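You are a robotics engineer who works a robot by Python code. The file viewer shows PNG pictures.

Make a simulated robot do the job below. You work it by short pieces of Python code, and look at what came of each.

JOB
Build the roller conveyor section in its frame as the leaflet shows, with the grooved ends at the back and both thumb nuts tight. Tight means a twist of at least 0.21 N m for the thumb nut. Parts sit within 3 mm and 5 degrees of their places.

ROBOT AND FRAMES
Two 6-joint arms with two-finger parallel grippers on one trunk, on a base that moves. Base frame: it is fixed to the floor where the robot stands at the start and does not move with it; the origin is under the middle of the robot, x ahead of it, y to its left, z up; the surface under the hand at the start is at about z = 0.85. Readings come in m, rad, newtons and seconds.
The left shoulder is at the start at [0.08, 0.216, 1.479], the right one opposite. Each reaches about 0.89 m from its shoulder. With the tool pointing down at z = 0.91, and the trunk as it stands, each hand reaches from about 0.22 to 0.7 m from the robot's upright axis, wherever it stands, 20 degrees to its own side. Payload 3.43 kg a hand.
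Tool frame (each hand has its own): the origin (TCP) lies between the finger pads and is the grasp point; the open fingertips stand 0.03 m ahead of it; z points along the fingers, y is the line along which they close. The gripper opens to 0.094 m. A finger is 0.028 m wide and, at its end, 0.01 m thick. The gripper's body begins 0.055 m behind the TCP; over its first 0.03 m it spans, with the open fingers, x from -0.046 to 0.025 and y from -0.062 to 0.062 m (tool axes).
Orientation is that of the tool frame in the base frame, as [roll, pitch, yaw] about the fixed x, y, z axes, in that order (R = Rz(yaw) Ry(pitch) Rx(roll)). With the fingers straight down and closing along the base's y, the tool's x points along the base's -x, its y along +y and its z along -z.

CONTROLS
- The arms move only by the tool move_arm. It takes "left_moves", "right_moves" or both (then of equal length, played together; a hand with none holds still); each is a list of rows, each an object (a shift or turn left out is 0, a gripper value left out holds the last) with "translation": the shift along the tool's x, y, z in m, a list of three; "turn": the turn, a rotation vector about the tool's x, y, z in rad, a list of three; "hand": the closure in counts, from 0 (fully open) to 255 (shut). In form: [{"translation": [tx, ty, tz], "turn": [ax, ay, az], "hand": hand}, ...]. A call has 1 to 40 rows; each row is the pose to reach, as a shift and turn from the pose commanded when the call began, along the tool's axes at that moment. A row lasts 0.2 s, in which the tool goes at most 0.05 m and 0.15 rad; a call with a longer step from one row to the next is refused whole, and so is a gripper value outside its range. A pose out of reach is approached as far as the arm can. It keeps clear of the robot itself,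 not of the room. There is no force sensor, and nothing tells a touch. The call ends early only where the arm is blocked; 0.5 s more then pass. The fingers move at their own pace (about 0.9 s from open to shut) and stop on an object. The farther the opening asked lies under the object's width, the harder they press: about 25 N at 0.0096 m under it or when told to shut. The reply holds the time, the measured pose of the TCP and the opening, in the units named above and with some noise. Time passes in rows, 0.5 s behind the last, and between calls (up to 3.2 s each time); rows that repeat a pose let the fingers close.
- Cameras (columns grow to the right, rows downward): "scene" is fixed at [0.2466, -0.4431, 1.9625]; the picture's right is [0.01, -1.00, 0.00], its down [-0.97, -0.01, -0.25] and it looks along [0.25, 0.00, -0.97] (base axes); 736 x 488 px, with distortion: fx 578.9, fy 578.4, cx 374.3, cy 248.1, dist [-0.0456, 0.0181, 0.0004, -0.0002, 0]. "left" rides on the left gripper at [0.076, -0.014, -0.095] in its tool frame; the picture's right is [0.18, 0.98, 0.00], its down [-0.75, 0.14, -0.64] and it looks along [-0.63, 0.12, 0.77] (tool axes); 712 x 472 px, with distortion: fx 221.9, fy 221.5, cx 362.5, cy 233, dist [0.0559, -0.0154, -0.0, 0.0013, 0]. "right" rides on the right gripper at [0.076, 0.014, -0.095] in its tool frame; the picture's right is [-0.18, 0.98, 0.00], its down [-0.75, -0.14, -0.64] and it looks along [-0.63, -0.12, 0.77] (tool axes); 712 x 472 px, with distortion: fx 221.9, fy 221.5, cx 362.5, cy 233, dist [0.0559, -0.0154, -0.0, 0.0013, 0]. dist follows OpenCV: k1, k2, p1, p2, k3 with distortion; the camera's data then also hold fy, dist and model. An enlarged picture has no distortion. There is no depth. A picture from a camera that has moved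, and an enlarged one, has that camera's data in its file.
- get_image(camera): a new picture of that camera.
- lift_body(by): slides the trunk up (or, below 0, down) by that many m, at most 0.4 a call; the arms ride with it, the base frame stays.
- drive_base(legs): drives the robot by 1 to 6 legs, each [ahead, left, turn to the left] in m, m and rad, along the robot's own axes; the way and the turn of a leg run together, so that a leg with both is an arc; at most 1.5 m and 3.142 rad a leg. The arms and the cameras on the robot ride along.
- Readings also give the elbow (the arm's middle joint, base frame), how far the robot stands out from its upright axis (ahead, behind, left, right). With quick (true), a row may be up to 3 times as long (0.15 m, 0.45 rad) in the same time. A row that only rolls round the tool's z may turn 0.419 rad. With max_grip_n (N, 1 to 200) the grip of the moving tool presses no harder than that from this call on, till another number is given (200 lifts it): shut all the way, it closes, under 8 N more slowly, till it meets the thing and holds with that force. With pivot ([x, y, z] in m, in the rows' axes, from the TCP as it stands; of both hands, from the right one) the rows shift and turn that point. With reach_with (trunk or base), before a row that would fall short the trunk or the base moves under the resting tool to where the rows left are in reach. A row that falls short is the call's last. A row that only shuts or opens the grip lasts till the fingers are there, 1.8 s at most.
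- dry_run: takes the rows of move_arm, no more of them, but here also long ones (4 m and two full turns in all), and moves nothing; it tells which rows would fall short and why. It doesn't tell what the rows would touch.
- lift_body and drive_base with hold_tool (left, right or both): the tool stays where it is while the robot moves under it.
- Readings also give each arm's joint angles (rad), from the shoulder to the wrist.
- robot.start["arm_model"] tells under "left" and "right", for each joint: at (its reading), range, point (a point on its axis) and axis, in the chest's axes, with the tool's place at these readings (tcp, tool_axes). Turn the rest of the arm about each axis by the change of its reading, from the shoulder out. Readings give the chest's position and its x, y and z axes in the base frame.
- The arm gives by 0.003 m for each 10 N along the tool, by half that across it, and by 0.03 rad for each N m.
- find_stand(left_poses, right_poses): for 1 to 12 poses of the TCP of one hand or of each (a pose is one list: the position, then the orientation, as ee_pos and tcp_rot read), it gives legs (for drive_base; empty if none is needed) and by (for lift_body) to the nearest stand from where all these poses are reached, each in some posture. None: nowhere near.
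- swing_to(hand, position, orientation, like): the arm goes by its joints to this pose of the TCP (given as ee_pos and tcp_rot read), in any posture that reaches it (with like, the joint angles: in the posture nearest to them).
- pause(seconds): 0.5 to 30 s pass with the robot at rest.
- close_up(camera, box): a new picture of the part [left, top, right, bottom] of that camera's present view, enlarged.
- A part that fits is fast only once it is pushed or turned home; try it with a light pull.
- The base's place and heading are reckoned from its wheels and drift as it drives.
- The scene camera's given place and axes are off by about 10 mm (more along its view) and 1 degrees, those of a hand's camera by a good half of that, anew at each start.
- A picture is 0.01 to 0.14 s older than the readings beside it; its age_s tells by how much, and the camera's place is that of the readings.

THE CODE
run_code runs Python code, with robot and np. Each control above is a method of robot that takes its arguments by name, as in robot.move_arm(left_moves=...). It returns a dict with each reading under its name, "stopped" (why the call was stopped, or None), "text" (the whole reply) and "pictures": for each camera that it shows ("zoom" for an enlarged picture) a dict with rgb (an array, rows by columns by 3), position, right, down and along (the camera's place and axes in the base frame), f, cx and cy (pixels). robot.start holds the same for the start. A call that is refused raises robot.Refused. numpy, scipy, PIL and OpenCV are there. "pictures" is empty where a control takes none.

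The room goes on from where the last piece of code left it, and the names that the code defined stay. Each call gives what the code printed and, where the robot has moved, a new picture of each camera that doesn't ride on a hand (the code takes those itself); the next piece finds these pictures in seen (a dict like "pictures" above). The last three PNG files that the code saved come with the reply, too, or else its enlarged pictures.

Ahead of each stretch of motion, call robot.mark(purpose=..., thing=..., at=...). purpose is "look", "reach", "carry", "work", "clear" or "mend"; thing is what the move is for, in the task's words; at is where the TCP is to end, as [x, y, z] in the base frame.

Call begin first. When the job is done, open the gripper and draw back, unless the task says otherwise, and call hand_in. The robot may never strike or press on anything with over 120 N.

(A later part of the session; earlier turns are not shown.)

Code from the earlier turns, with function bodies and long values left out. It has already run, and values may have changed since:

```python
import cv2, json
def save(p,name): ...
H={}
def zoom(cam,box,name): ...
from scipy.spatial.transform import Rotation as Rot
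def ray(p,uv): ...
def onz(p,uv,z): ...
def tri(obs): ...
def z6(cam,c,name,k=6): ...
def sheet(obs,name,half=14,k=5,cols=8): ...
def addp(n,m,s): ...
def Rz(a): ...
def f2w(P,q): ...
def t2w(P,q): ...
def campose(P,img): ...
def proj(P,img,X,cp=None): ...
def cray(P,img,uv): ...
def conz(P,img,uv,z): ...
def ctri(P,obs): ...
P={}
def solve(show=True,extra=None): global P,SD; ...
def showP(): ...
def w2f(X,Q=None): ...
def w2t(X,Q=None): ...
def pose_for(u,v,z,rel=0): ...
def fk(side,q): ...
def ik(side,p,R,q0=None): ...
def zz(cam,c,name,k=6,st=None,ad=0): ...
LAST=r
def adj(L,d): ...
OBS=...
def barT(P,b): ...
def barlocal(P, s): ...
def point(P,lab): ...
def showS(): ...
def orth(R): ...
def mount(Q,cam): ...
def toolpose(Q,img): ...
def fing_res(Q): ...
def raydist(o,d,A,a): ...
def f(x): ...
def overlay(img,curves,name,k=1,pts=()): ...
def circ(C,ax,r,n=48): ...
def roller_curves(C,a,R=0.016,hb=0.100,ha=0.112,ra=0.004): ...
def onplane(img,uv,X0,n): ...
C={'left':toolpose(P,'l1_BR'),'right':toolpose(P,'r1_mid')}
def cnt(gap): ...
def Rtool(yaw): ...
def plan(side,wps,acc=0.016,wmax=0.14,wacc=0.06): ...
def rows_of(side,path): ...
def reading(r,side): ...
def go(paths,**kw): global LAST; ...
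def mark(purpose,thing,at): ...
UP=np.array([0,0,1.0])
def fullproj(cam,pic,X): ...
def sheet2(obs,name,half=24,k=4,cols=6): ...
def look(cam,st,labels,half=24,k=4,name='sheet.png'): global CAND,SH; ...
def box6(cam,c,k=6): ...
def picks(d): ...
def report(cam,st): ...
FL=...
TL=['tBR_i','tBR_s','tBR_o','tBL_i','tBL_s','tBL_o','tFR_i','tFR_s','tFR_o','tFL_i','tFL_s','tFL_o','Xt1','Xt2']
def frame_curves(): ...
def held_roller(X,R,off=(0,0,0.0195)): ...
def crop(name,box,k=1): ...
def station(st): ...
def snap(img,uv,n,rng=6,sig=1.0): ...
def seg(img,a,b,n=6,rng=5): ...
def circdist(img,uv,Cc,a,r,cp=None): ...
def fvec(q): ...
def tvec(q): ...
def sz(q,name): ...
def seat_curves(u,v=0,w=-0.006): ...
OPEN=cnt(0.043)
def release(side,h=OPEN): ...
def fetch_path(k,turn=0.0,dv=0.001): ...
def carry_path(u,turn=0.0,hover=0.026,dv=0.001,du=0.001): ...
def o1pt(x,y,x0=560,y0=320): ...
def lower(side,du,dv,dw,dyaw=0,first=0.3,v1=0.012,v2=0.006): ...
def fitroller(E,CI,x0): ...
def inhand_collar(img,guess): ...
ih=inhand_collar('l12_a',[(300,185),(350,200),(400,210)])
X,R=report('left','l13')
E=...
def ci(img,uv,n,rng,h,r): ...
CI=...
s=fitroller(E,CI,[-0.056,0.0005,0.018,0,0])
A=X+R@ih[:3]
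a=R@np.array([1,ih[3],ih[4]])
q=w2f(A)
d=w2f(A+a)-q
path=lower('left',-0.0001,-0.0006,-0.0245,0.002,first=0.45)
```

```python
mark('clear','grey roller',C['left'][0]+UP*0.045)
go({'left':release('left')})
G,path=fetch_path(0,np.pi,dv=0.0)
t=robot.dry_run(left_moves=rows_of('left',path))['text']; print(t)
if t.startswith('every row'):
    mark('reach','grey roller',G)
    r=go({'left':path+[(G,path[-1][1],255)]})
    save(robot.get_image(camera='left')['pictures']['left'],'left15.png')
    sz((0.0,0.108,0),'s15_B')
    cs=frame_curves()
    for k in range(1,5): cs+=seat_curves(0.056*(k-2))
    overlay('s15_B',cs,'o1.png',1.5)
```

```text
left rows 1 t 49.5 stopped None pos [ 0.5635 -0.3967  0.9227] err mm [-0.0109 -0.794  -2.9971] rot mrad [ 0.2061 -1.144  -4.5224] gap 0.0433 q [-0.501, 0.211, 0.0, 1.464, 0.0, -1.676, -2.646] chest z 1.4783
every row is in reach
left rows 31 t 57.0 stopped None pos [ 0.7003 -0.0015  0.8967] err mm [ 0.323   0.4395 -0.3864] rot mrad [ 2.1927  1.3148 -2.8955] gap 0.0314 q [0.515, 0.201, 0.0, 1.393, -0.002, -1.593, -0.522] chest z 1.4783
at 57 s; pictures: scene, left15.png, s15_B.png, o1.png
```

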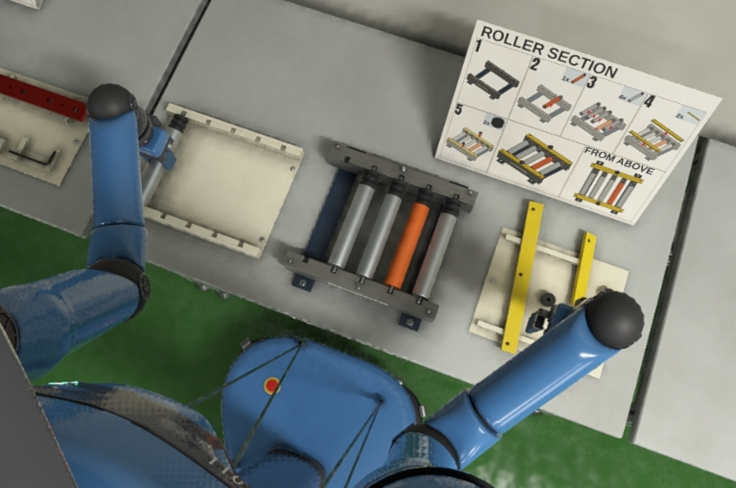

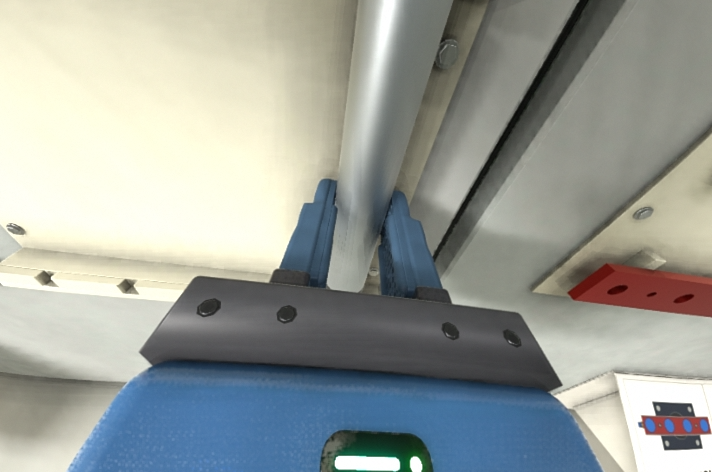

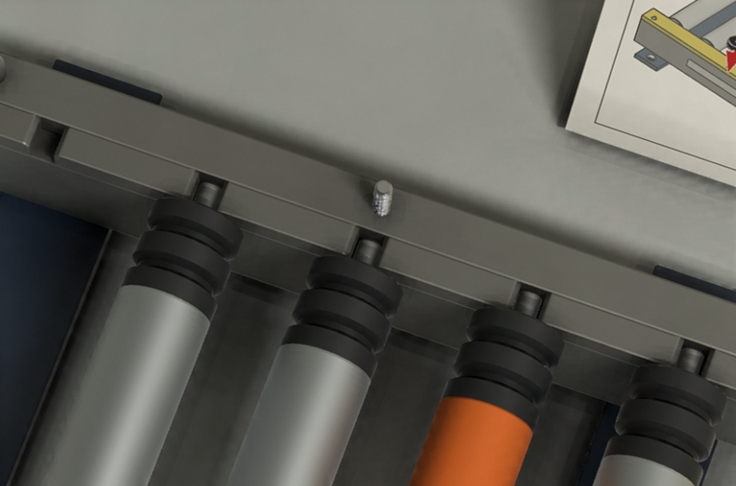

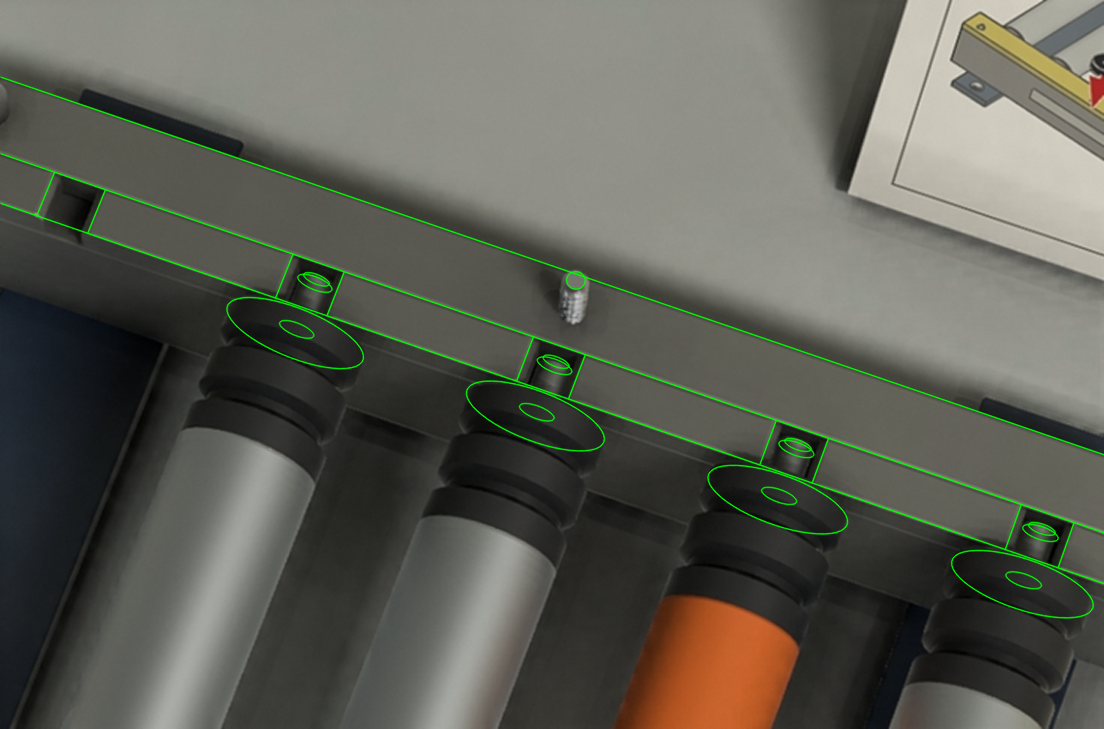

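```python
S,path=carry_path(-0.112,0,hover=0.022,dv=0.0015,du=0.0005)
mark('carry','grey roller',S)
r=go({'left':path})
look('left','l16',FL+TL+['b1_hF','b1_FL','b1_FR'],half=32,k=3)
sz((-0.112,-0.108,0.016),'s16_F'); zz('left',(390,100),'l16_a',2.4,'l16',1)
```

```text
left rows 14 t 60.3 stopped None pos [ 0.583  -0.3455  0.9453] err mm [-1.8036 -1.6012 -2.9296] rot mrad [ 1.4917 -0.5581 -3.1824] gap 0.0314 q [-0.38, 0.15, 0.0, 1.618, -0.002, -1.77, 0.375] chest z 1.4783
camera-reading tool minus commanded [-1.6198 -0.4269 -1.3793] [ 3.1941 -1.2211 -3.0455]
at 60 s; pictures: scene, sheet.png, s16_F.png, l16_a.png
```

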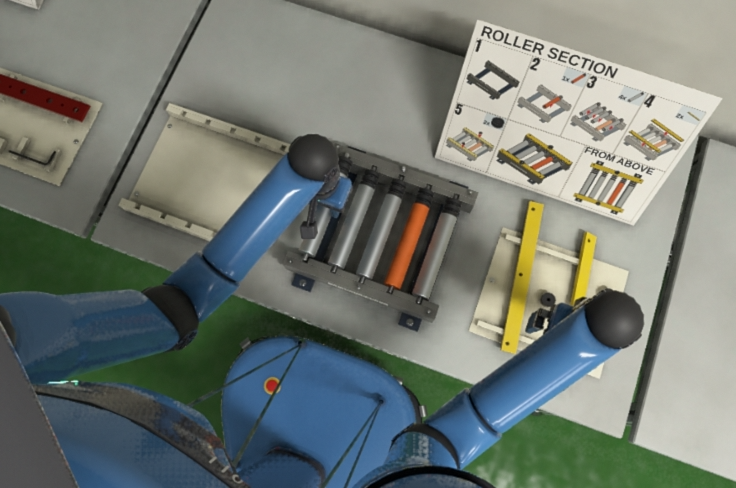

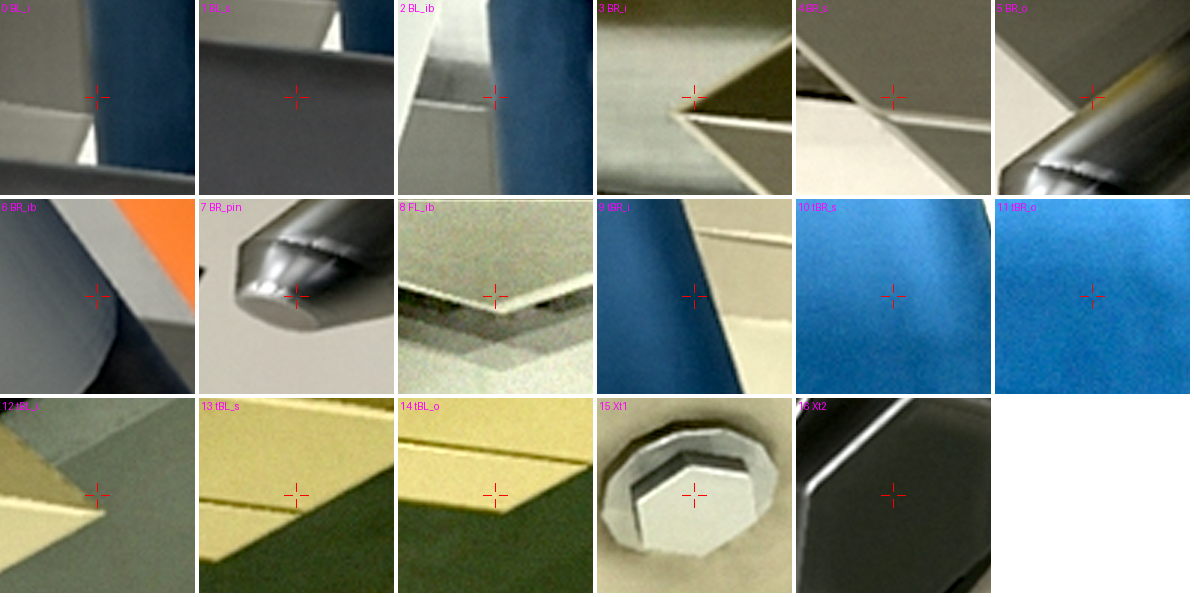

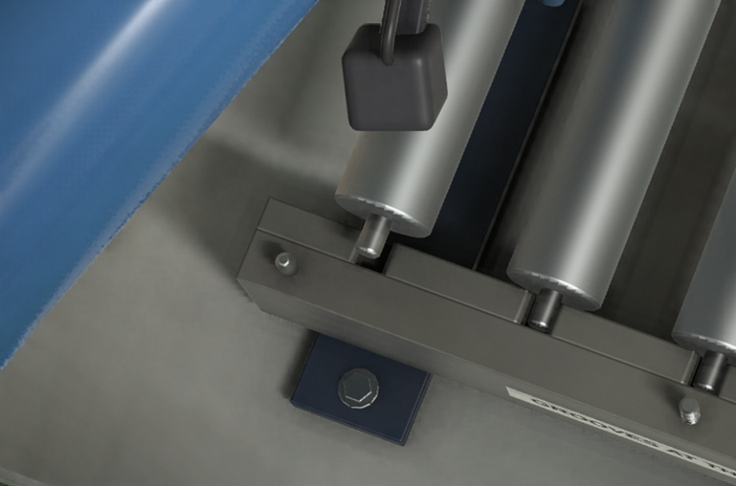

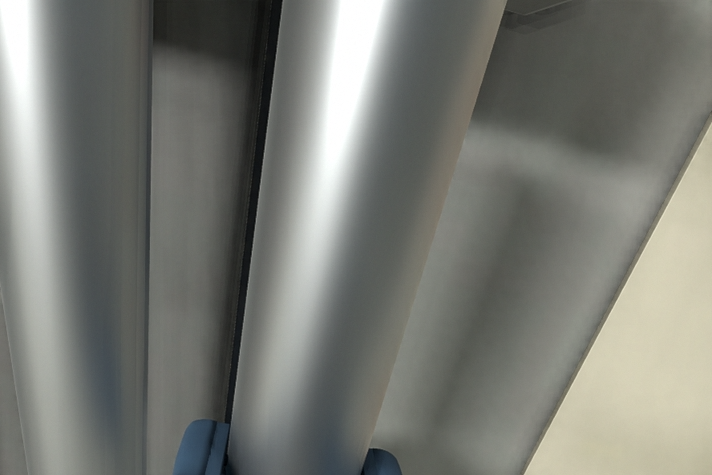

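```python
picks({3:(669,112),4:(872,113),7:(278,311),8:(503,316),12:(106,513),13:(304,514),14:(505,513),15:(696,509)})
solve(False,fing_res); X,R=report('left','l16')
E=seg('l16_a',(283,8),(232,415),8,3)+seg('l16_a',(505,12),(474,110),4,3)+seg('l16_a',(440,220),(376,435),5,3)+seg('s16_F',(358,138),(338,186),3,3)+seg('s16_F',(520,8),(433,222),6,3)
CI=ci('s16_F',(348,212),(-0.45,0.89),3,-0.099,0.015)+ci('s16_F',(404,236),(-0.25,0.97),3,-0.099,0.015)
s=fitroller(E,CI,[-0.112,0,0.015,0,0]); print(s.fun)
A=f2w(P,s.x[:3]); print('in hand',(A-X)@R*1000)
overlay('s16_F',frame_curves()+seat_curves(*s.x[:3]),'o1.png',2); crop('o1.png',(560,320,920,580),3)
```

```text
rms px 0.6026609917684584
   ('s_FR', 'FR_o', (513, 326)) [-0.1743  2.4586]
tool in frame [-110.445    -0.1398   36.715 ] in tray [249.7152   9.8551  67.8562] 
 minus commanded [-1.8439 -0.4406 -2.1751] [ 3.1548 -0.554  -2.4837] station [-0.2265 -0.0158 -0.7935 -0.0386  0.6662  0.5628]
u v w yaw pitch [-110.544    -0.4742   17.0805   -0.1123    0.7864] res 0.37848262761884865
[ 0.0121  0.0076  0.0026 -0.003   0.036   0.0318  0.0272  0.0218 -0.0704 -0.1056 -0.1052 -0.1047 -0.2031 -0.1993 -0.0629  0.1968  0.3785 -0.0739 -0.0965
 -0.119  -0.0633 -0.0857 -0.1856  0.009  -0.009   0.0236]
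in hand [ 0.3231  0.0364 19.6349]
at 60 s; pictures: o1.png
```

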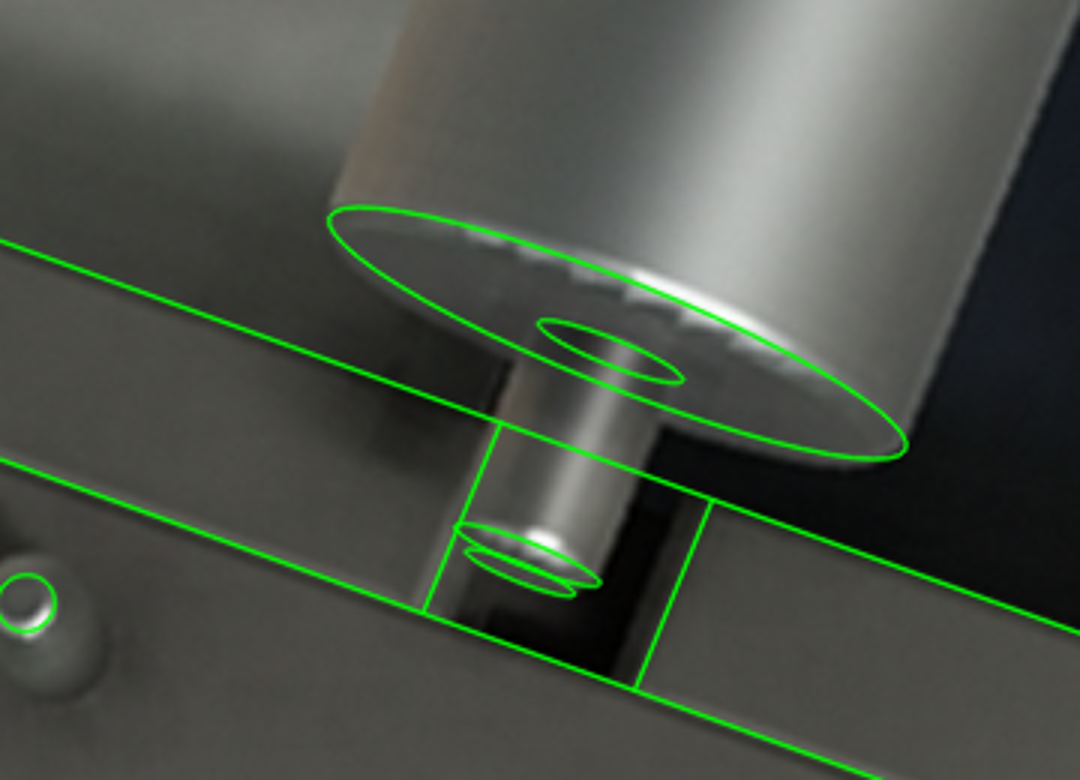

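```python
path=lower('left',-0.0015,0.0003,-0.0235,0.0,first=0.4)
mark('carry','grey roller',path[-1][0])
r=go({'left':path})
sz((-0.112,-0.108,0),'s17_F')
overlay('s17_F',frame_curves()+seat_curves(-0.112),'o1.png',2); crop('o1.png',(560,340,920,600),3)
print(w2f(reading(r,'left')[0]))
```

```text
left rows 4 t 61.3 stopped None pos [ 0.5853 -0.344   0.9247] err mm [-0.3085 -1.402  -0.0296] rot mrad [ 0.1457  2.0809 -3.1818] gap 0.0314 q [-0.374, 0.148, 0.0, 1.552, 0.0, -1.7, 0.368] chest z 1.4784
[-0.1116  0.0019  0.0154]
at 61 s; pictures: scene, s17_F.png, o1.png
```

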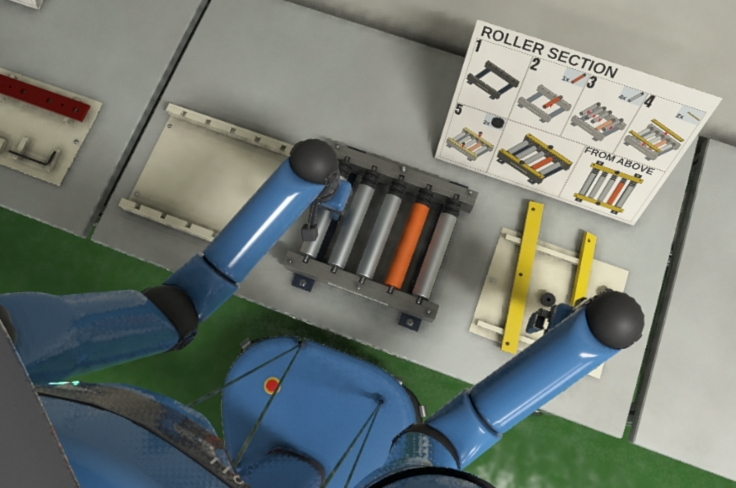

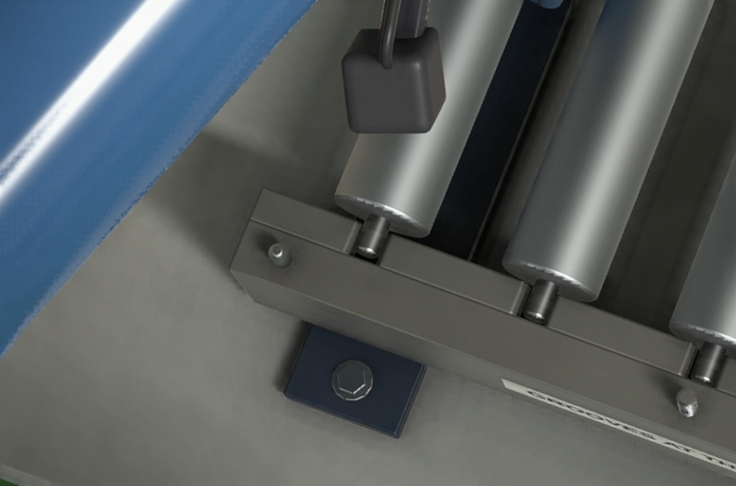

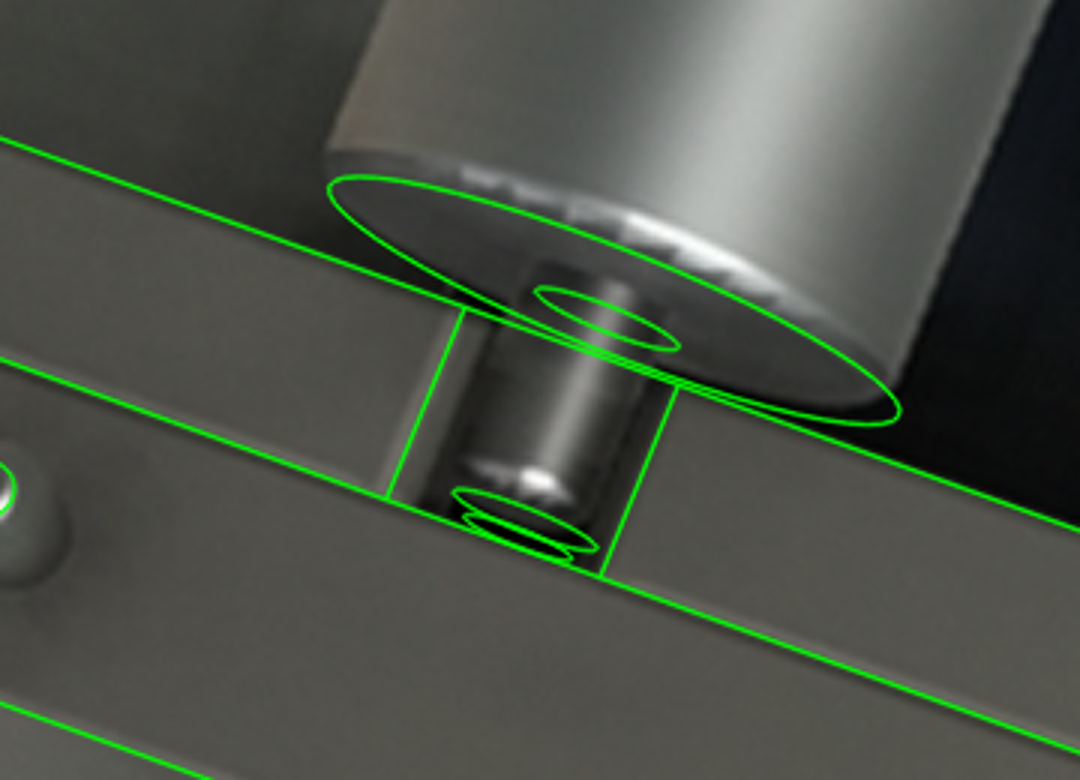

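```python
station('l17'); zz('left',(390,100),'l17_a',2.4,'l17',1)
for n in ['l16_a','l17_a']: print(np.array([e[1] for e in seg(n,(283,8),(232,415),3,3)+seg(n,(505,12),(376,435),3,3)]).ravel())
print(w2f(toolpose(P,'l17_a')[0]))
sz((-0.112,0.108,0),'s17_B'); overlay('s17_B',frame_curves()+seat_curves(-0.112),'o1.png',2); crop('o1.png',(560,340,920,600),3)
```

```text
[280.7675   7.7202 256.0116 211.3135 231.2558 414.9067 503.3261  11.4895]
[281.0155   7.7513 256.0116 211.3135 231.2558 414.9067 503.3261  11.4895]
[-0.112   0.0018  0.0147]
at 61 s; pictures: l17_a.png, s17_B.png, o1.png
```

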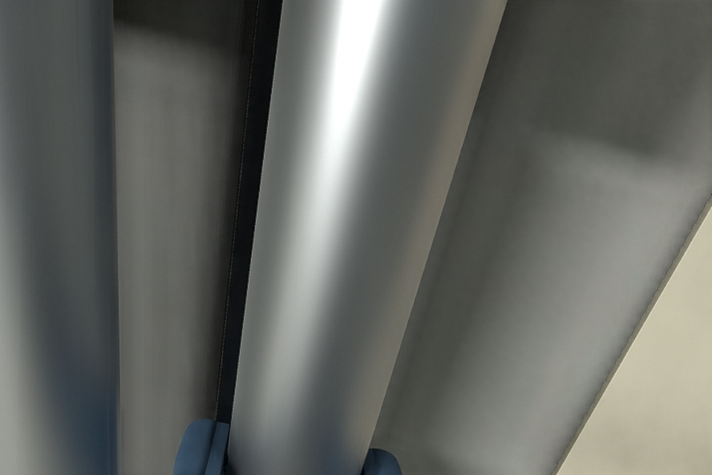

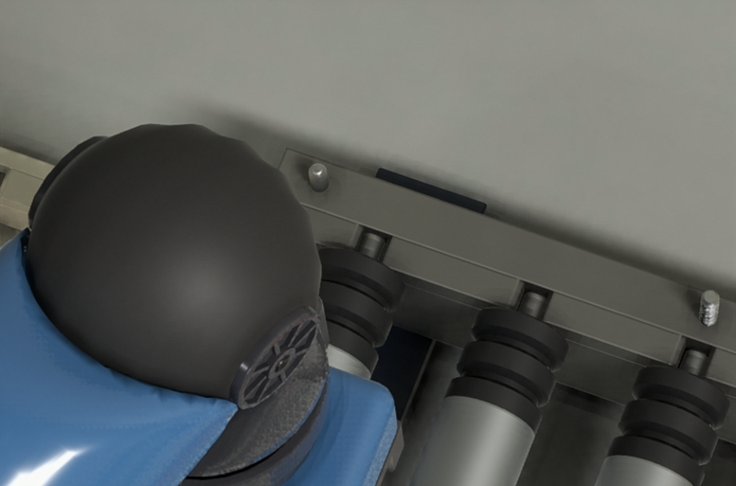

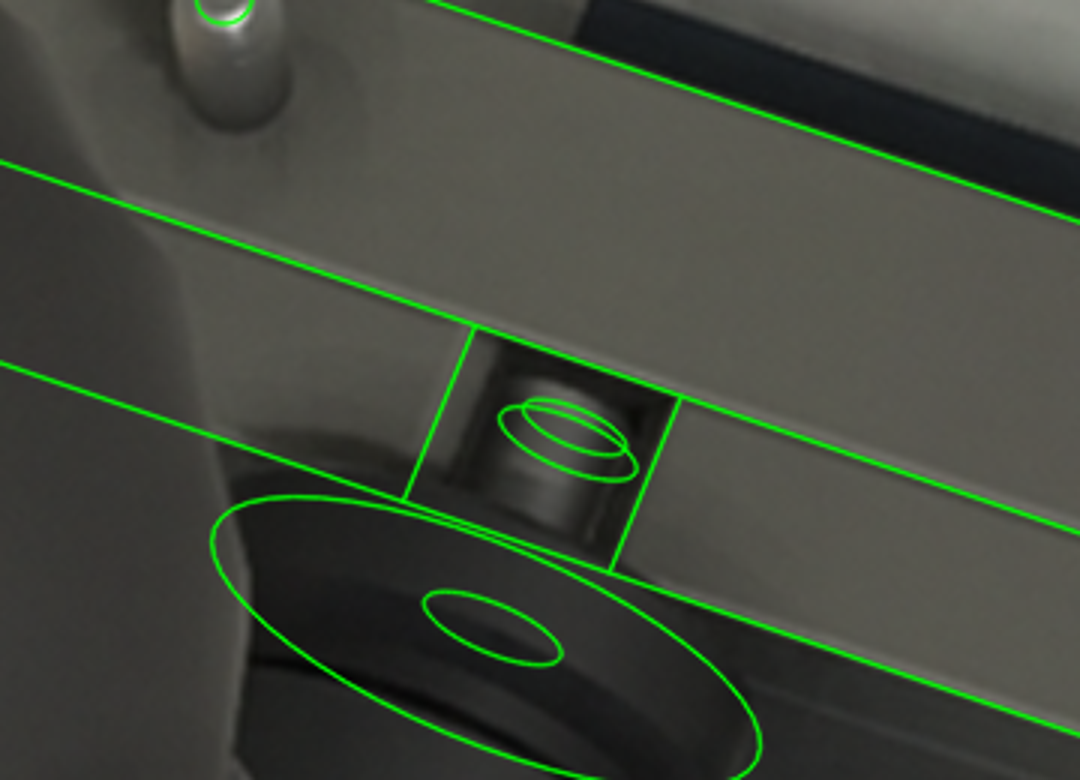

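```python
for b in ['b1','b2']:
    o,Rb=barT(P,b); Rf=Rz(P[b+'ya']); print(b,o,w2f(o),[round(P[b+k],4) for k in['ro','pi','ya']])
    for l in ['Xn1','Xn2','Xp1','Xp2']: print('   ',l,(point(P,l)-o)@Rf*1000,point(P,l)[2])
o,Rb=barT(P,'b2'); Rf=Rz(P['b2ya'])
for lab,ob in [('near rest end a',[('s_b_near',(465,157)),('r1_near',(285,388)),('r_b_near',(137,241))]),('near rest end b',[('s_b_near',(459,183)),('r1_near',(280,355)),('r_b_near',(99,192))]),('plate corner',[('r1_mid',(93,373)),('nuts',(634,68))])]:
    X,e=ctri(P,ob); print(lab,(X-o)@Rf*1000,X[2],e*1000)
for uv in [(52,165),(73,192)]: print('far rest end',(conz(P,'r_b_far',uv,0.8655)-o)@Rf*1000)
from matplotlib.path import Path as MP
```

```text
b1 [ 0.4606 -0.7137  0.8733] [ 0.2784  0.0142 -0.0361] [np.float64(0.0005), np.float64(-0.0001), np.float64(-0.2437)]
    Xn1 [-34.7637 -61.0169  -2.6117] 0.8706644183380853
    Xn2 [   0.6442 -172.7951   -2.9424] 0.8703338062130872
    Xp1 [ -81.5229 -148.4265  -11.0002] 0.8622759617007283
    Xp2 [  -2.442  -157.0568  -10.5571] 0.8627190767448077
b2 [ 0.3981 -0.8168  0.8696] [ 0.3968 -0.0084 -0.0398] [np.float64(0.5088), np.float64(-0.0004), np.float64(-0.2686)]
    Xn1 [-0.3812 54.1168  1.0863] 0.8706644183380853
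    Xn2 [ 37.8045 -56.7431   0.7557] 0.8703338062130872
    Xp1 [-44.9451 -34.4322  -7.3022] 0.8622759617007283
    Xp2 [ 34.3265 -41.0868  -6.8591] 0.8627190767448077
near rest end a [-85.772   25.0294  -4.1844] 0.8653937914870888 [0.3502 0.2928 0.2299]
near rest end b [-94.5993  25.8608  -4.3789] 0.8651992135538091 [0.3508 0.3355 0.0894]
plate corner [ 99.3397 -91.8526 -15.8078] 0.8537703243271292 [0.0599 0.0599]
far rest end [82.8817 12.4463 -4.0781]
far rest end [93.7237 11.2177 -4.0781]
Traceback (most recent call last):
  File "code63", line 9, in <module>
    from matplotlib.path import Path as MP
ModuleNotFoundError: No module named 'matplotlib'
at 61 s; pictures: none, as the robot has not moved
```

```python
poly=np.array([(40,472),(130,385),(140,355),(125,322),(150,278),(185,255),(225,205),(265,168),(285,170),(285,212),(258,282),(440,302),(423,232),(438,197),(456,205),(522,298),(542,325),(562,388),(635,472)],np.float32)
kd=H['left1']['dist']
def handproj(cam,X,R,pt):
    mo,mR=mount(P,cam); q=((pt-X)@R-mo)@mR
    if q[2]<0.02: return None
    x,y=q[0]/q[2],q[1]/q[2]; r2=x*x+y*y
    if r2>4: return None
    s=1+kd[0]*r2+kd[1]*r2*r2; return np.array([221.9*x*s+362.5,221.5*y*s+233])
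def vis(X,R,pt):
    uv=handproj('left',X,R,pt)
    if uv is None: return -99
    return min(uv[0],712-uv[0],uv[1],472-uv[1],-cv2.pointPolygonTest(poly,(float(uv[0]),float(uv[1])),True))
labs=['F_stud','B_stud','FL_pin','BL_pin','FR_pin','BR_pin']
res=[]
for u in [-0.25,-0.28,-0.31]:
  for v in np.arange(-0.16,0.17,0.02):
    for w in [0.05,0.07,0.09]:
      for yaw in np.radians(np.arange(-170,41,10)):
        X=f2w(P,(u,v,w)); R=Rtool(P['fa']+yaw)
        m=[min(vis(X,R,point(P,l)+UP*d) for d in((0,0.02) if 'stud' in l else (0,))) for l in labs]
        res.append((min(m[:4]),u,round(v,2),w,round(np.degrees(yaw)),np.round(m)))
res.sort(key=lambda t:-t[0])
for t in res[:14]: print(t)
print()
for t in [t for t in res if t[4]>-70][:8]: print(t)
```

```text
(-32.93711993180111, -0.25, np.float64(-0.12), 0.09, -130, array([-33.,   7.,  18., -12., -57.,  60.]))
(-33.666714344676265, -0.25, np.float64(-0.16), 0.09, -120, array([-34.,  30.,  -1., -17., -54.,  71.]))
(-34.108170486787444, -0.25, np.float64(-0.1), 0.09, -130, array([-34.,  33.,  34.,  21., -54.,  79.]))
(-34.80186637897343, -0.25, np.float64(-0.14), 0.09, -120, array([-35.,  52.,  18.,  12., -54.,  55.]))
(-34.84424841241273, -0.25, np.float64(-0.08), 0.09, -140, array([-35.,  -7.,  31.,  12., -59.,  29.]))
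(-35.456658465134225, -0.25, np.float64(-0.06), 0.09, -140, array([-35.,  22.,  23.,  50., -60.,  50.]))
(-37.676011171687584, -0.31, np.float64(0.06), 0.09, -170, array([-38., -19., -18., 119.,  19., -55.]))
(-38.41645579152082, -0.25, np.float64(-0.12), 0.09, -120, array([-38.,  74.,  35.,  40., -56.,  40.]))
(-38.73354654231807, -0.25, np.float64(-0.08), 0.09, -130, array([-39.,  59.,  26.,  55., -54.,  70.]))
(-38.828715338182306, -0.25, np.float64(-0.14), 0.09, 0, array([-30., -15.,  36., -39., -99.,  34.]))
(-39.0030750639036, -0.28, np.float64(-0.12), 0.09, -10, array([-36., -35.,  62., -39., -99.,  53.]))
(-39.34272557082959, -0.25, np.float64(-0.02), 0.09, -150, array([-39.,  18.,  10.,  92., -54.,  23.]))
(-39.65965162068745, -0.28, np.float64(0.04), 0.09, -170, array([-40., -30.,  -8., 122.,  18., -64.]))
(-39.88694790470176, -0.25, np.float64(-0.04), 0.09, -150, array([-40., -14.,  19.,  55., -42.,   0.]))

(-38.828715338182306, -0.25, np.float64(-0.14), 0.09, 0, array([-30., -15.,  36., -39., -99.,  34.]))
(-39.0030750639036, -0.28, np.float64(-0.12), 0.09, -10, array([-36., -35.,  62., -39., -99.,  53.]))
(-45.20962345865648, -0.28, np.float64(-0.14), 0.09, -10, array([-12., -39.,  38., -45., -99.,  43.]))
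(-45.24720114992394, -0.25, np.float64(-0.16), 0.09, 0, array([ -9., -23.,  15., -45., -99.,  44.]))
(-45.67916223030117, -0.25, np.float64(0.1), 0.09, -60, array([-31., -46., -16.,  30.,  13., -71.]))
(-46.5690336409476, -0.25, np.float64(-0.1), 0.09, -10, array([-26., -47.,  61., -30., -99.,  43.]))
(np.float64(-47.79110144072513), -0.25, np.float64(-0.12), 0.09, 0, array([-48.,  -6.,  59., -32., -99.,  23.]))
(-47.935372141463866, -0.31, np.float64(-0.14), 0.09, -10, array([-44., -20.,  67., -48., -99.,  62.]))
at 61 s; pictures: none, as the robot has not moved
```

```python
def chest_pose(r): return np.array(r['chest position']),orth(np.array(r['chest axes']).T)
cp_,cR=chest_pose(LAST); print(cR)
if abs(np.arctan2(cR[1,0],cR[0,0])+0.354)>0.05: cR=cR.T
def ikw(side,X,R,q0=None): return ik(side,(X-cp_)@cR,cR.T@R,q0)
res=[]
for u in [-0.26,-0.29]:
  for v in np.arange(-0.12,0.05,0.04):
    for w in [0.05,0.08]:
      for yaw in np.radians(np.arange(-100,1,15)):
       for tilt in np.radians([15,25,35]):
        X=f2w(P,(u,v,w)); R=Rtool(P['fa']+yaw)@Rot.from_euler('y',-tilt).as_matrix()
        m=[min(vis(X,R,point(P,l)+UP*d) for d in((0,0.02) if 'stud' in l else (0,))) for l in labs]
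        res.append((min(m),u,round(v,2),w,round(np.degrees(yaw)),round(np.degrees(tilt)),np.round(m),X,R))
res.sort(key=lambda t:-t[0])
for t in res[:8]+[t for t in res if t[5]==25][:8]: print(t[:7],ikw('left',t[7],t[8],LAST['left_joint angles']))
```

```text
[[ 0.9379  0.3468  0.0001]
 [-0.3468  0.9379 -0.0004]
 [-0.0002  0.0004  1.    ]]
(25.634001344678946, -0.26, np.float64(0.04), 0.08, -70, 35, array([ 53.,  43., 107.,  50.,  26.,  39.])) (array([ 0.2787,  0.1116,  0.    ,  1.6839,  0.6171, -1.716 , -1.3858]), np.float64(1.532107773982716e-14), np.float64(0.29110875338660835))
(24.875783517102345, -0.26, np.float64(-0.04), 0.08, -55, 35, array([48., 40., 75., 37., 46., 25.])) (array([ 0.3348, -0.1801,  0.    ,  1.998 ,  0.5863, -1.6211, -1.2073]), np.float64(1.0666467709086191e-12), np.float64(0.38599733679961457))
(24.0749487703115, -0.26, np.float64(-0.04), 0.05, -55, 35, array([37., 24., 61., 40., 40., 27.])) (array([ 0.3347, -0.1871,  0.    ,  1.9102,  0.5857, -1.5421, -1.2597]), np.float64(4.283240429003854e-13), np.float64(0.4650783155310647))
(21.799109306967377, -0.29, np.float64(-0.04), 0.05, -55, 35, array([35., 23., 57., 46., 38., 22.])) (array([ 0.4293, -0.156 ,  0.    ,  1.8815,  0.6003, -1.5963, -1.3359]), np.float64(1.5075646144695004e-08), np.float64(0.4107964085851086))
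(20.64231749770329, -0.29, np.float64(0.04), 0.08, -70, 35, array([ 44.,  40., 113.,  60.,  21.,  36.])) (array([ 0.3501,  0.1373,  0.    ,  1.6515,  0.6228, -1.7511, -1.4471]), np.float64(4.5446979513030783e-13), np.float64(0.25606444890606817))
(20.034487100308866, -0.26, np.float64(0.04), 0.05, -70, 35, array([41., 26., 91., 49., 20., 31.])) (array([ 0.2787,  0.1064,  0.    ,  1.5962,  0.6113, -1.6401, -1.4395]), np.float64(1.687538997430238e-14), np.float64(0.36700843690139684))
(19.73003446316888, -0.29, np.float64(-0.04), 0.08, -55, 35, array([46., 38., 68., 51., 45., 20.])) (array([ 0.4294, -0.1488,  0.    ,  1.969 ,  0.6038, -1.6744, -1.2822]), np.float64(3.941291737419306e-15), np.float64(0.33274929599089376))
(15.297993982693637, -0.29, np.float64(0.04), 0.05, -70, 35, array([ 33.,  24., 103.,  53.,  15.,  30.])) (array([ 0.3501,  0.1326,  0.    ,  1.5634,  0.6151, -1.6755, -1.5014]), np.float64(3.61710661422876e-13), np.float64(0.33167168733082364))
(13.845815629801423, -0.26, np.float64(0.0), 0.08, -55, 25, array([ 74.,  14., 117.,  51.,  57.,  14.])) (array([ 0.2069, -0.0377,  0.    ,  1.9135,  0.4028, -1.6857, -1.0838]), np.float64(2.248450314823458e-10), np.float64(0.3213898364625478))
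(11.512098019957714, -0.26, np.float64(0.04), 0.08, -70, 25, array([ 37.,  15., 114.,  51.,  12.,  13.])) (array([ 0.2011,  0.1272,  0.    ,  1.7207,  0.4403, -1.7611, -1.3217]), np.float64(4.1864200994723433e-10), np.float64(0.2460383777871491))
(11.016375203980756, -0.26, np.float64(-0.04), 0.08, -55, 25, array([35., 11., 58., 43., 30., 12.])) (array([ 0.2347, -0.1446,  0.    ,  2.0217,  0.4083, -1.6975, -1.1079]), np.float64(2.257165954144824e-09), np.float64(0.30967789501346776))
(8.969850430508773, -0.29, np.float64(0.0), 0.08, -55, 25, array([ 68.,  11., 118.,  45.,  53.,   9.])) (array([ 0.2921, -0.0174,  0.    ,  1.8914,  0.4184, -1.7166, -1.1597]), np.float64(2.198894955007802e-09), np.float64(0.29056038730610356))
(8.199673779828807, -0.29, np.float64(-0.04), 0.08, -55, 25, array([31.,  8., 52., 39., 27.,  9.])) (array([ 0.3299, -0.1213,  0.    ,  1.9992,  0.4249, -1.7349, -1.1915]), np.float64(1.3322676295501878e-15), np.float64(0.2721975914074013))
(6.178789353157738, -0.29, np.float64(0.04), 0.08, -70, 25, array([27., 12., 96., 51.,  6., 10.])) (array([ 0.2737,  0.1466,  0.    ,  1.696 ,  0.4465, -1.7862, -1.3884]), np.float64(2.2430980406440426e-09), np.float64(0.22088233422747883))
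(2.485563574506217, -0.29, np.float64(-0.12), 0.08, -40, 25, array([28.,  4.,  2., 27., 48.,  3.])) (array([ 0.4111, -0.3953,  0.    ,  2.224 ,  0.3895, -1.6211, -1.0508]), np.float64(4.8897330628960844e-11), np.float64(0.34161806985551335))
(-0.8568955324420275, -0.26, np.float64(-0.08), 0.08, -85, 25, array([18.,  0., 19., -1., 14., 11.])) (array([ 0.2821, -0.1281,  0.    ,  2.0058,  0.4593, -1.9315, -1.6152]), np.float64(3.6770586575585185e-13), np.float64(0.07558989431853824))
at 61 s; pictures: none, as the robot has not moved
```

```python
C['right']=toolpose(P,'r7_B')
mark('clear','grey roller',C['left'][0]+UP*0.045)
go({'left':release('left')})
PK=f2w(P,(-0.26,-0.01,0.08)); PR_=Rtool(P['fa']+np.radians(-60))@Rot.from_euler('y',-np.radians(35)).as_matrix()
p=C['left'][0]; up=p.copy(); up[2]=P['fz']+0.072
pl=plan('left',[dict(p=up,r=0.03,rin=0.02,v=0.03,hand=OPEN),dict(p=PK,R=PR_,hand=0)])
def bar_grasp(b,x=0.028,ov=0.0065):
    o,Rb=barT(P,b); return o+Rb@np.array([x,(P['bo']-P['bi'])/2,0.030-ov]),Rtool(P[b+'ya'])
G1,RG1=bar_grasp('b1')
pr=plan('right',[dict(p=G1+UP*0.075,R=RG1,r=0.04,hand=cnt(0.044)),dict(p=G1+UP*0.035,v=0.02)])
print(len(pl),len(pr),[p[2] for p in pl]); print(np.array([w2f(p[0]) for p in pl]))
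n=max(len(pl),len(pr)); pr=[(C['right'][0],C['right'][1],0)]*(n-len(pr))+pr
t=robot.dry_run(left_moves=rows_of('left',pl),right_moves=rows_of('right',pr))['text']; print(t)
if t.startswith('every row'):
    mark('reach','first bar',G1)
    r=go({'left':pl,'right':pr})
    for c in ['left','right']: save(robot.get_image(camera=c)['pictures'][c],c+'18.png')
    BLAB=[b+'_'+s for b in['b1','b2'] for s in['hN','hM','hF','NL','NR','FL','FR']]+['Xn1','Xn2','Xp1','Xp2']
    look('right','r18',FL+BLAB,half=48,k=2)
```

```text
left rows 1 t 62.3 stopped None pos [ 0.5862 -0.3425  0.9225] err mm [ 0.5915  0.098  -2.2296] rot mrad [ 0.1457  2.0809 -3.1818] gap 0.0433 q [-0.372, 0.148, 0.0, 1.548, 0.0, -1.696, 0.367] chest z 1.4783
13 8 [139, 139, 0, 0, 0, 0, 0, 0, 0, 0, 0, 0, 0]
[[-0.113   0.0017  0.0231]
 [-0.113   0.0017  0.046 ]
 [-0.1234  0.0009  0.0692]
 [-0.1326  0.0002  0.0723]
 [-0.1475 -0.001   0.0739]
 [-0.1643 -0.0024  0.0748]
 [-0.1812 -0.0037  0.0757]
 [-0.198  -0.005   0.0766]
 [-0.2148 -0.0064  0.0775]
 [-0.2316 -0.0077  0.0785]
 [-0.2472 -0.009   0.0793]
 [-0.2568 -0.0097  0.0798]
 [-0.26   -0.01    0.08  ]]
every row is in reach
left rows 13 t 65.3 stopped None pos [ 0.6263 -0.2004  0.9873] err mm [ 0.3571  0.3554 -2.0395] rot mrad [ 4.0254 -0.6657 -8.7804] gap 0.0939 q [0.311, -0.072, 0.0, 1.888, 0.595, -1.656, -1.267] chest z 1.4783
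right rows 13 t 65.3 stopped None pos [ 0.488  -0.7258  0.9335] err mm [ 1.4182 -0.6064  1.7239] rot mrad [ 1.0574 -2.3278 -4.9245] gap 0.0444 q [0.258, 0.222, 0.0, 1.48, 0.003, -1.7, -0.365] chest z 1.4783
camera-reading tool minus commanded [0.2487 0.6581 0.6502] [ 1.6203 -3.9444 -3.7853]
at 65 s; pictures: scene, left18.png, right18.png, sheet.png
```

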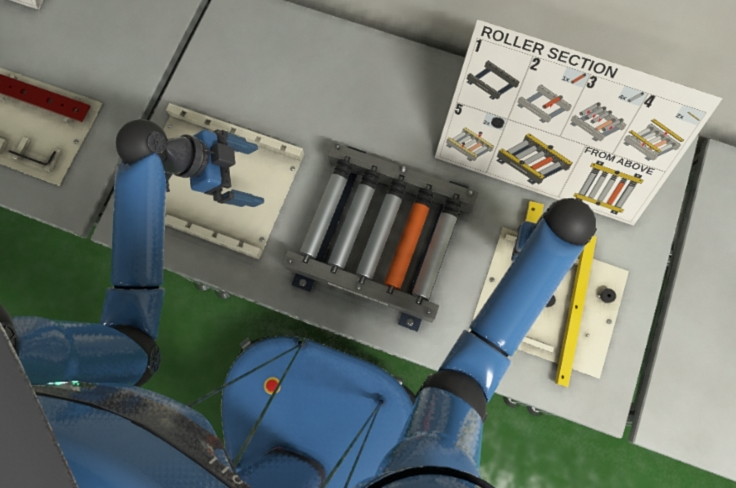

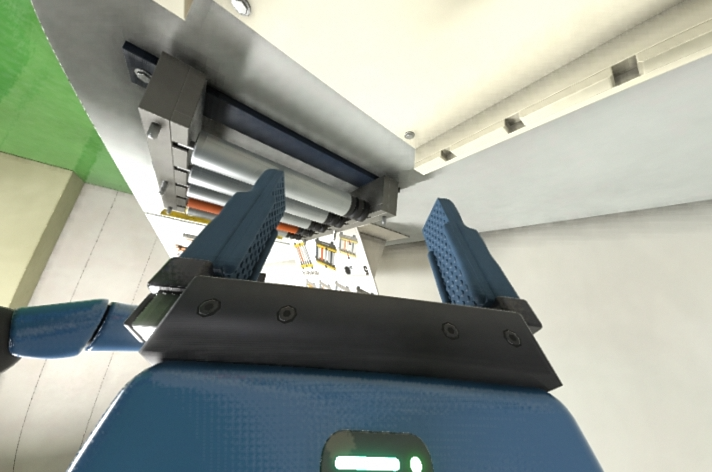

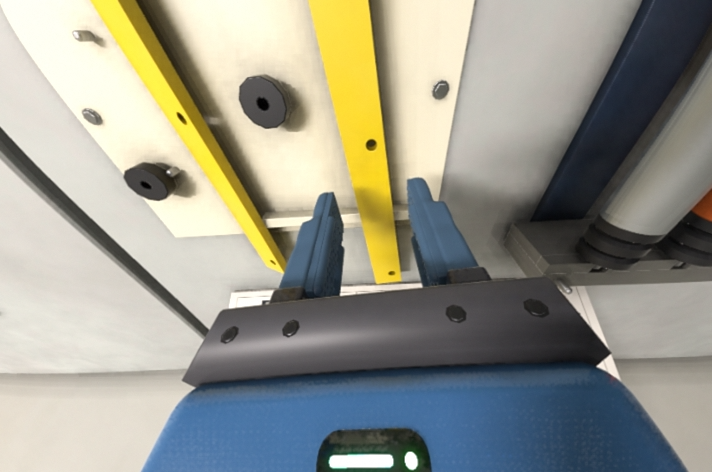

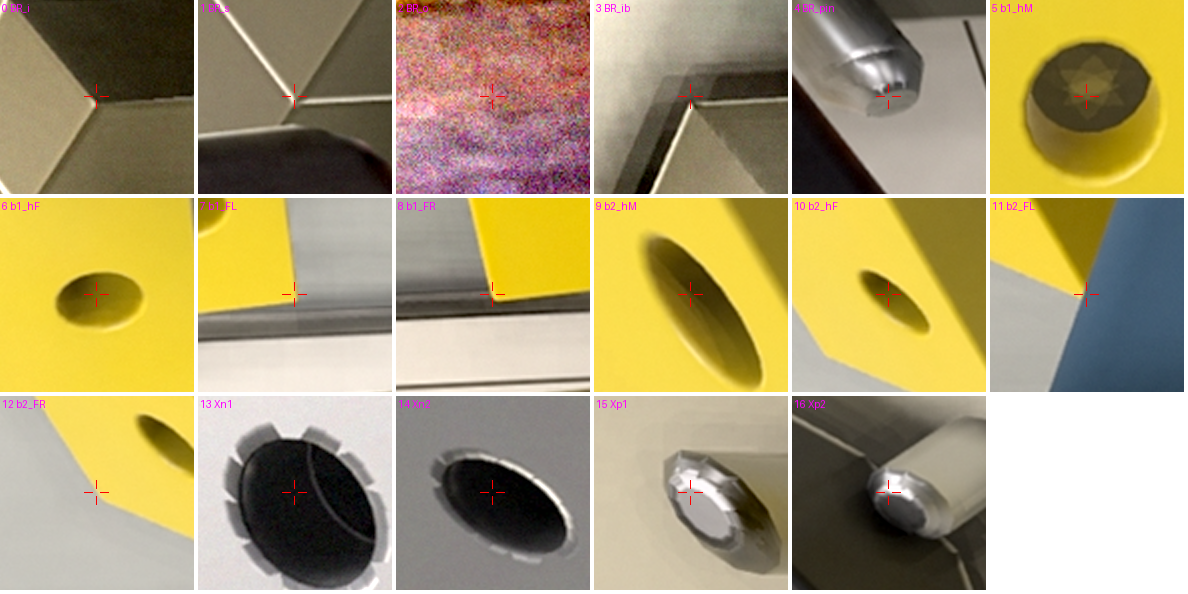

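```python
picks({0:(97,104),1:(296,103),3:(692,101),4:(892,103),5:(1096,114),6:(99,301),7:(296,302),8:(493,301),9:(702,312),10:(895,302),12:(100,499),13:(307,513),14:(504,505),15:(706,514),16:(900,509)})
solve(False,fing_res); X,R=report('right','r18')
o,Rb=barT(P,'b1'); print('tool in bar',(X-o)@Rb*1000)
look('left','l18',FL+['tBR_i','tBR_o','Xt1'],half=32,k=3)
```

```text
rms px 0.6054375580832708
   ('s_FR', 'FR_o', (513, 326)) [-0.1414  2.4239]
   ('l1_BR', 'BR_s', (124, 206)) [-1.0267 -2.0747]
tool in frame [279.89    41.7793  22.9142] in tray [640.0131  51.7819  54.0448] 
 minus commanded [-0.5275  0.4951  0.5429] [ 2.3274 -4.4265 -3.6638] station [-0.7751 -0.1629 -0.1134  0.7059 -0.4836  0.1226]
tool in bar [27.1905 -4.409  59.0518]
camera-reading tool minus commanded [-0.8221  0.6386 -2.95  ] [ 6.0186 -2.9232 -6.9095]
at 65 s; pictures: sheet.png
```

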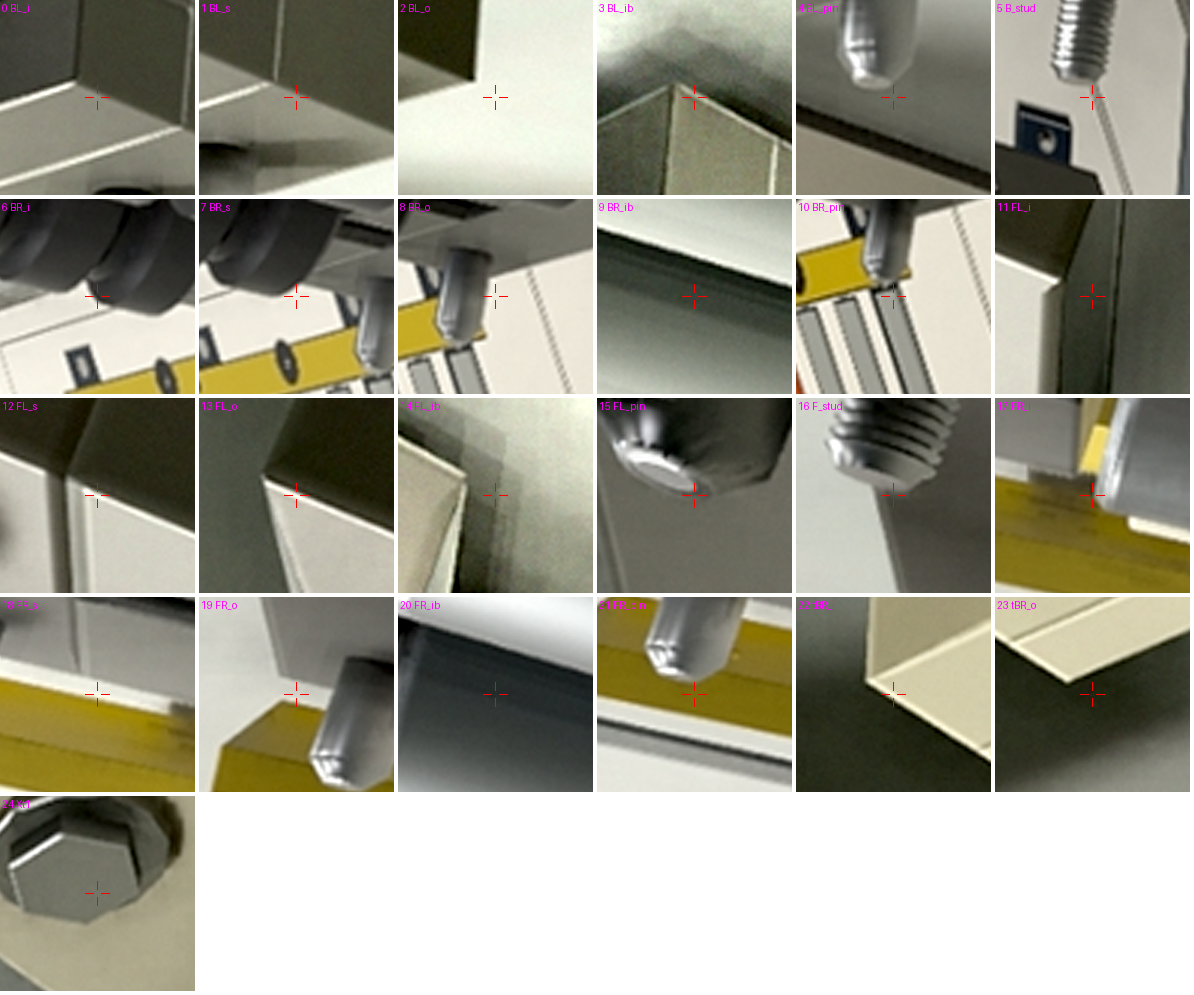

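```python
picks({0:(77,80),1:(274,84),2:(475,80),3:(675,84),4:(872,83),5:(1075,81),8:(480,283),10:(880,280),11:(1063,279),12:(65,476),13:(261,477),14:(468,477),15:(656,468),16:(870,481),19:(280,675),21:(673,676),22:(866,681),23:(1068,683),24:(73,878)})
OBS[:]=[o for o in OBS if o[0]!='l18_BR_o']
solve(False,fing_res); report('left','l18'); X,R=report('right','r18')
C['right']=(X,R)
G1,RG1=bar_grasp('b1',ov=0.006)
path=plan('right',[dict(p=G1+UP*0.015,R=RG1,r=0.005,v=0.02),dict(p=G1,v=0.01)])
mark('reach','first bar',G1)
r=go({'right':path+[(G1,RG1,255)]})
look('right','r19',['b1_hM','b2_hM','Xn1','Xn2','Xp1','Xp2','BR_ib','BR_i','BR_s','b2_FR','b2_hF'],half=64,k=2)
zz('right',(350,130),'r19_a',2.0,'r19',1)
```

```text
rms px 0.6146445931355712
   ('s_FR', 'FR_o', (513, 326)) [-0.1354  2.3813]
   ('l1_BR', 'BR_s', (124, 206)) [-1.0011 -2.1626]
tool in frame [-261.1507   -9.9675   77.435 ] in tray [ 98.8725   0.0225 108.511 ] 
 minus commanded [ 0.316   1.0874 -2.3827] [ 4.0459 -3.299  -5.5603] station [ 1.1352  0.4428  0.5614 -1.976  -0.373   1.3453]
tool in frame [279.822   41.8428  22.7857] in tray [639.8459  51.8252  53.8617] 
 minus commanded [-0.566   0.485   0.5314] [ 2.236  -4.3729 -3.6595] station [-0.8137 -0.1732 -0.1241  0.6147 -0.4298  0.1267]
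right rows 5 t 67.4 stopped None pos [ 0.4872 -0.7272  0.897 ] err mm [ 0.5689 -1.8382 -0.3913] rot mrad [1.5295 3.7433 6.4148] gap 0.0277 q [0.258, 0.234, 0.0, 1.351, -0.002, -1.588, -0.374] chest z 1.4783
camera-reading tool minus commanded [ 0.5718  0.0616 -1.3345] [0.7261 4.5586 5.3696]
at 67 s; pictures: scene, sheet.png, r19_a.png
```

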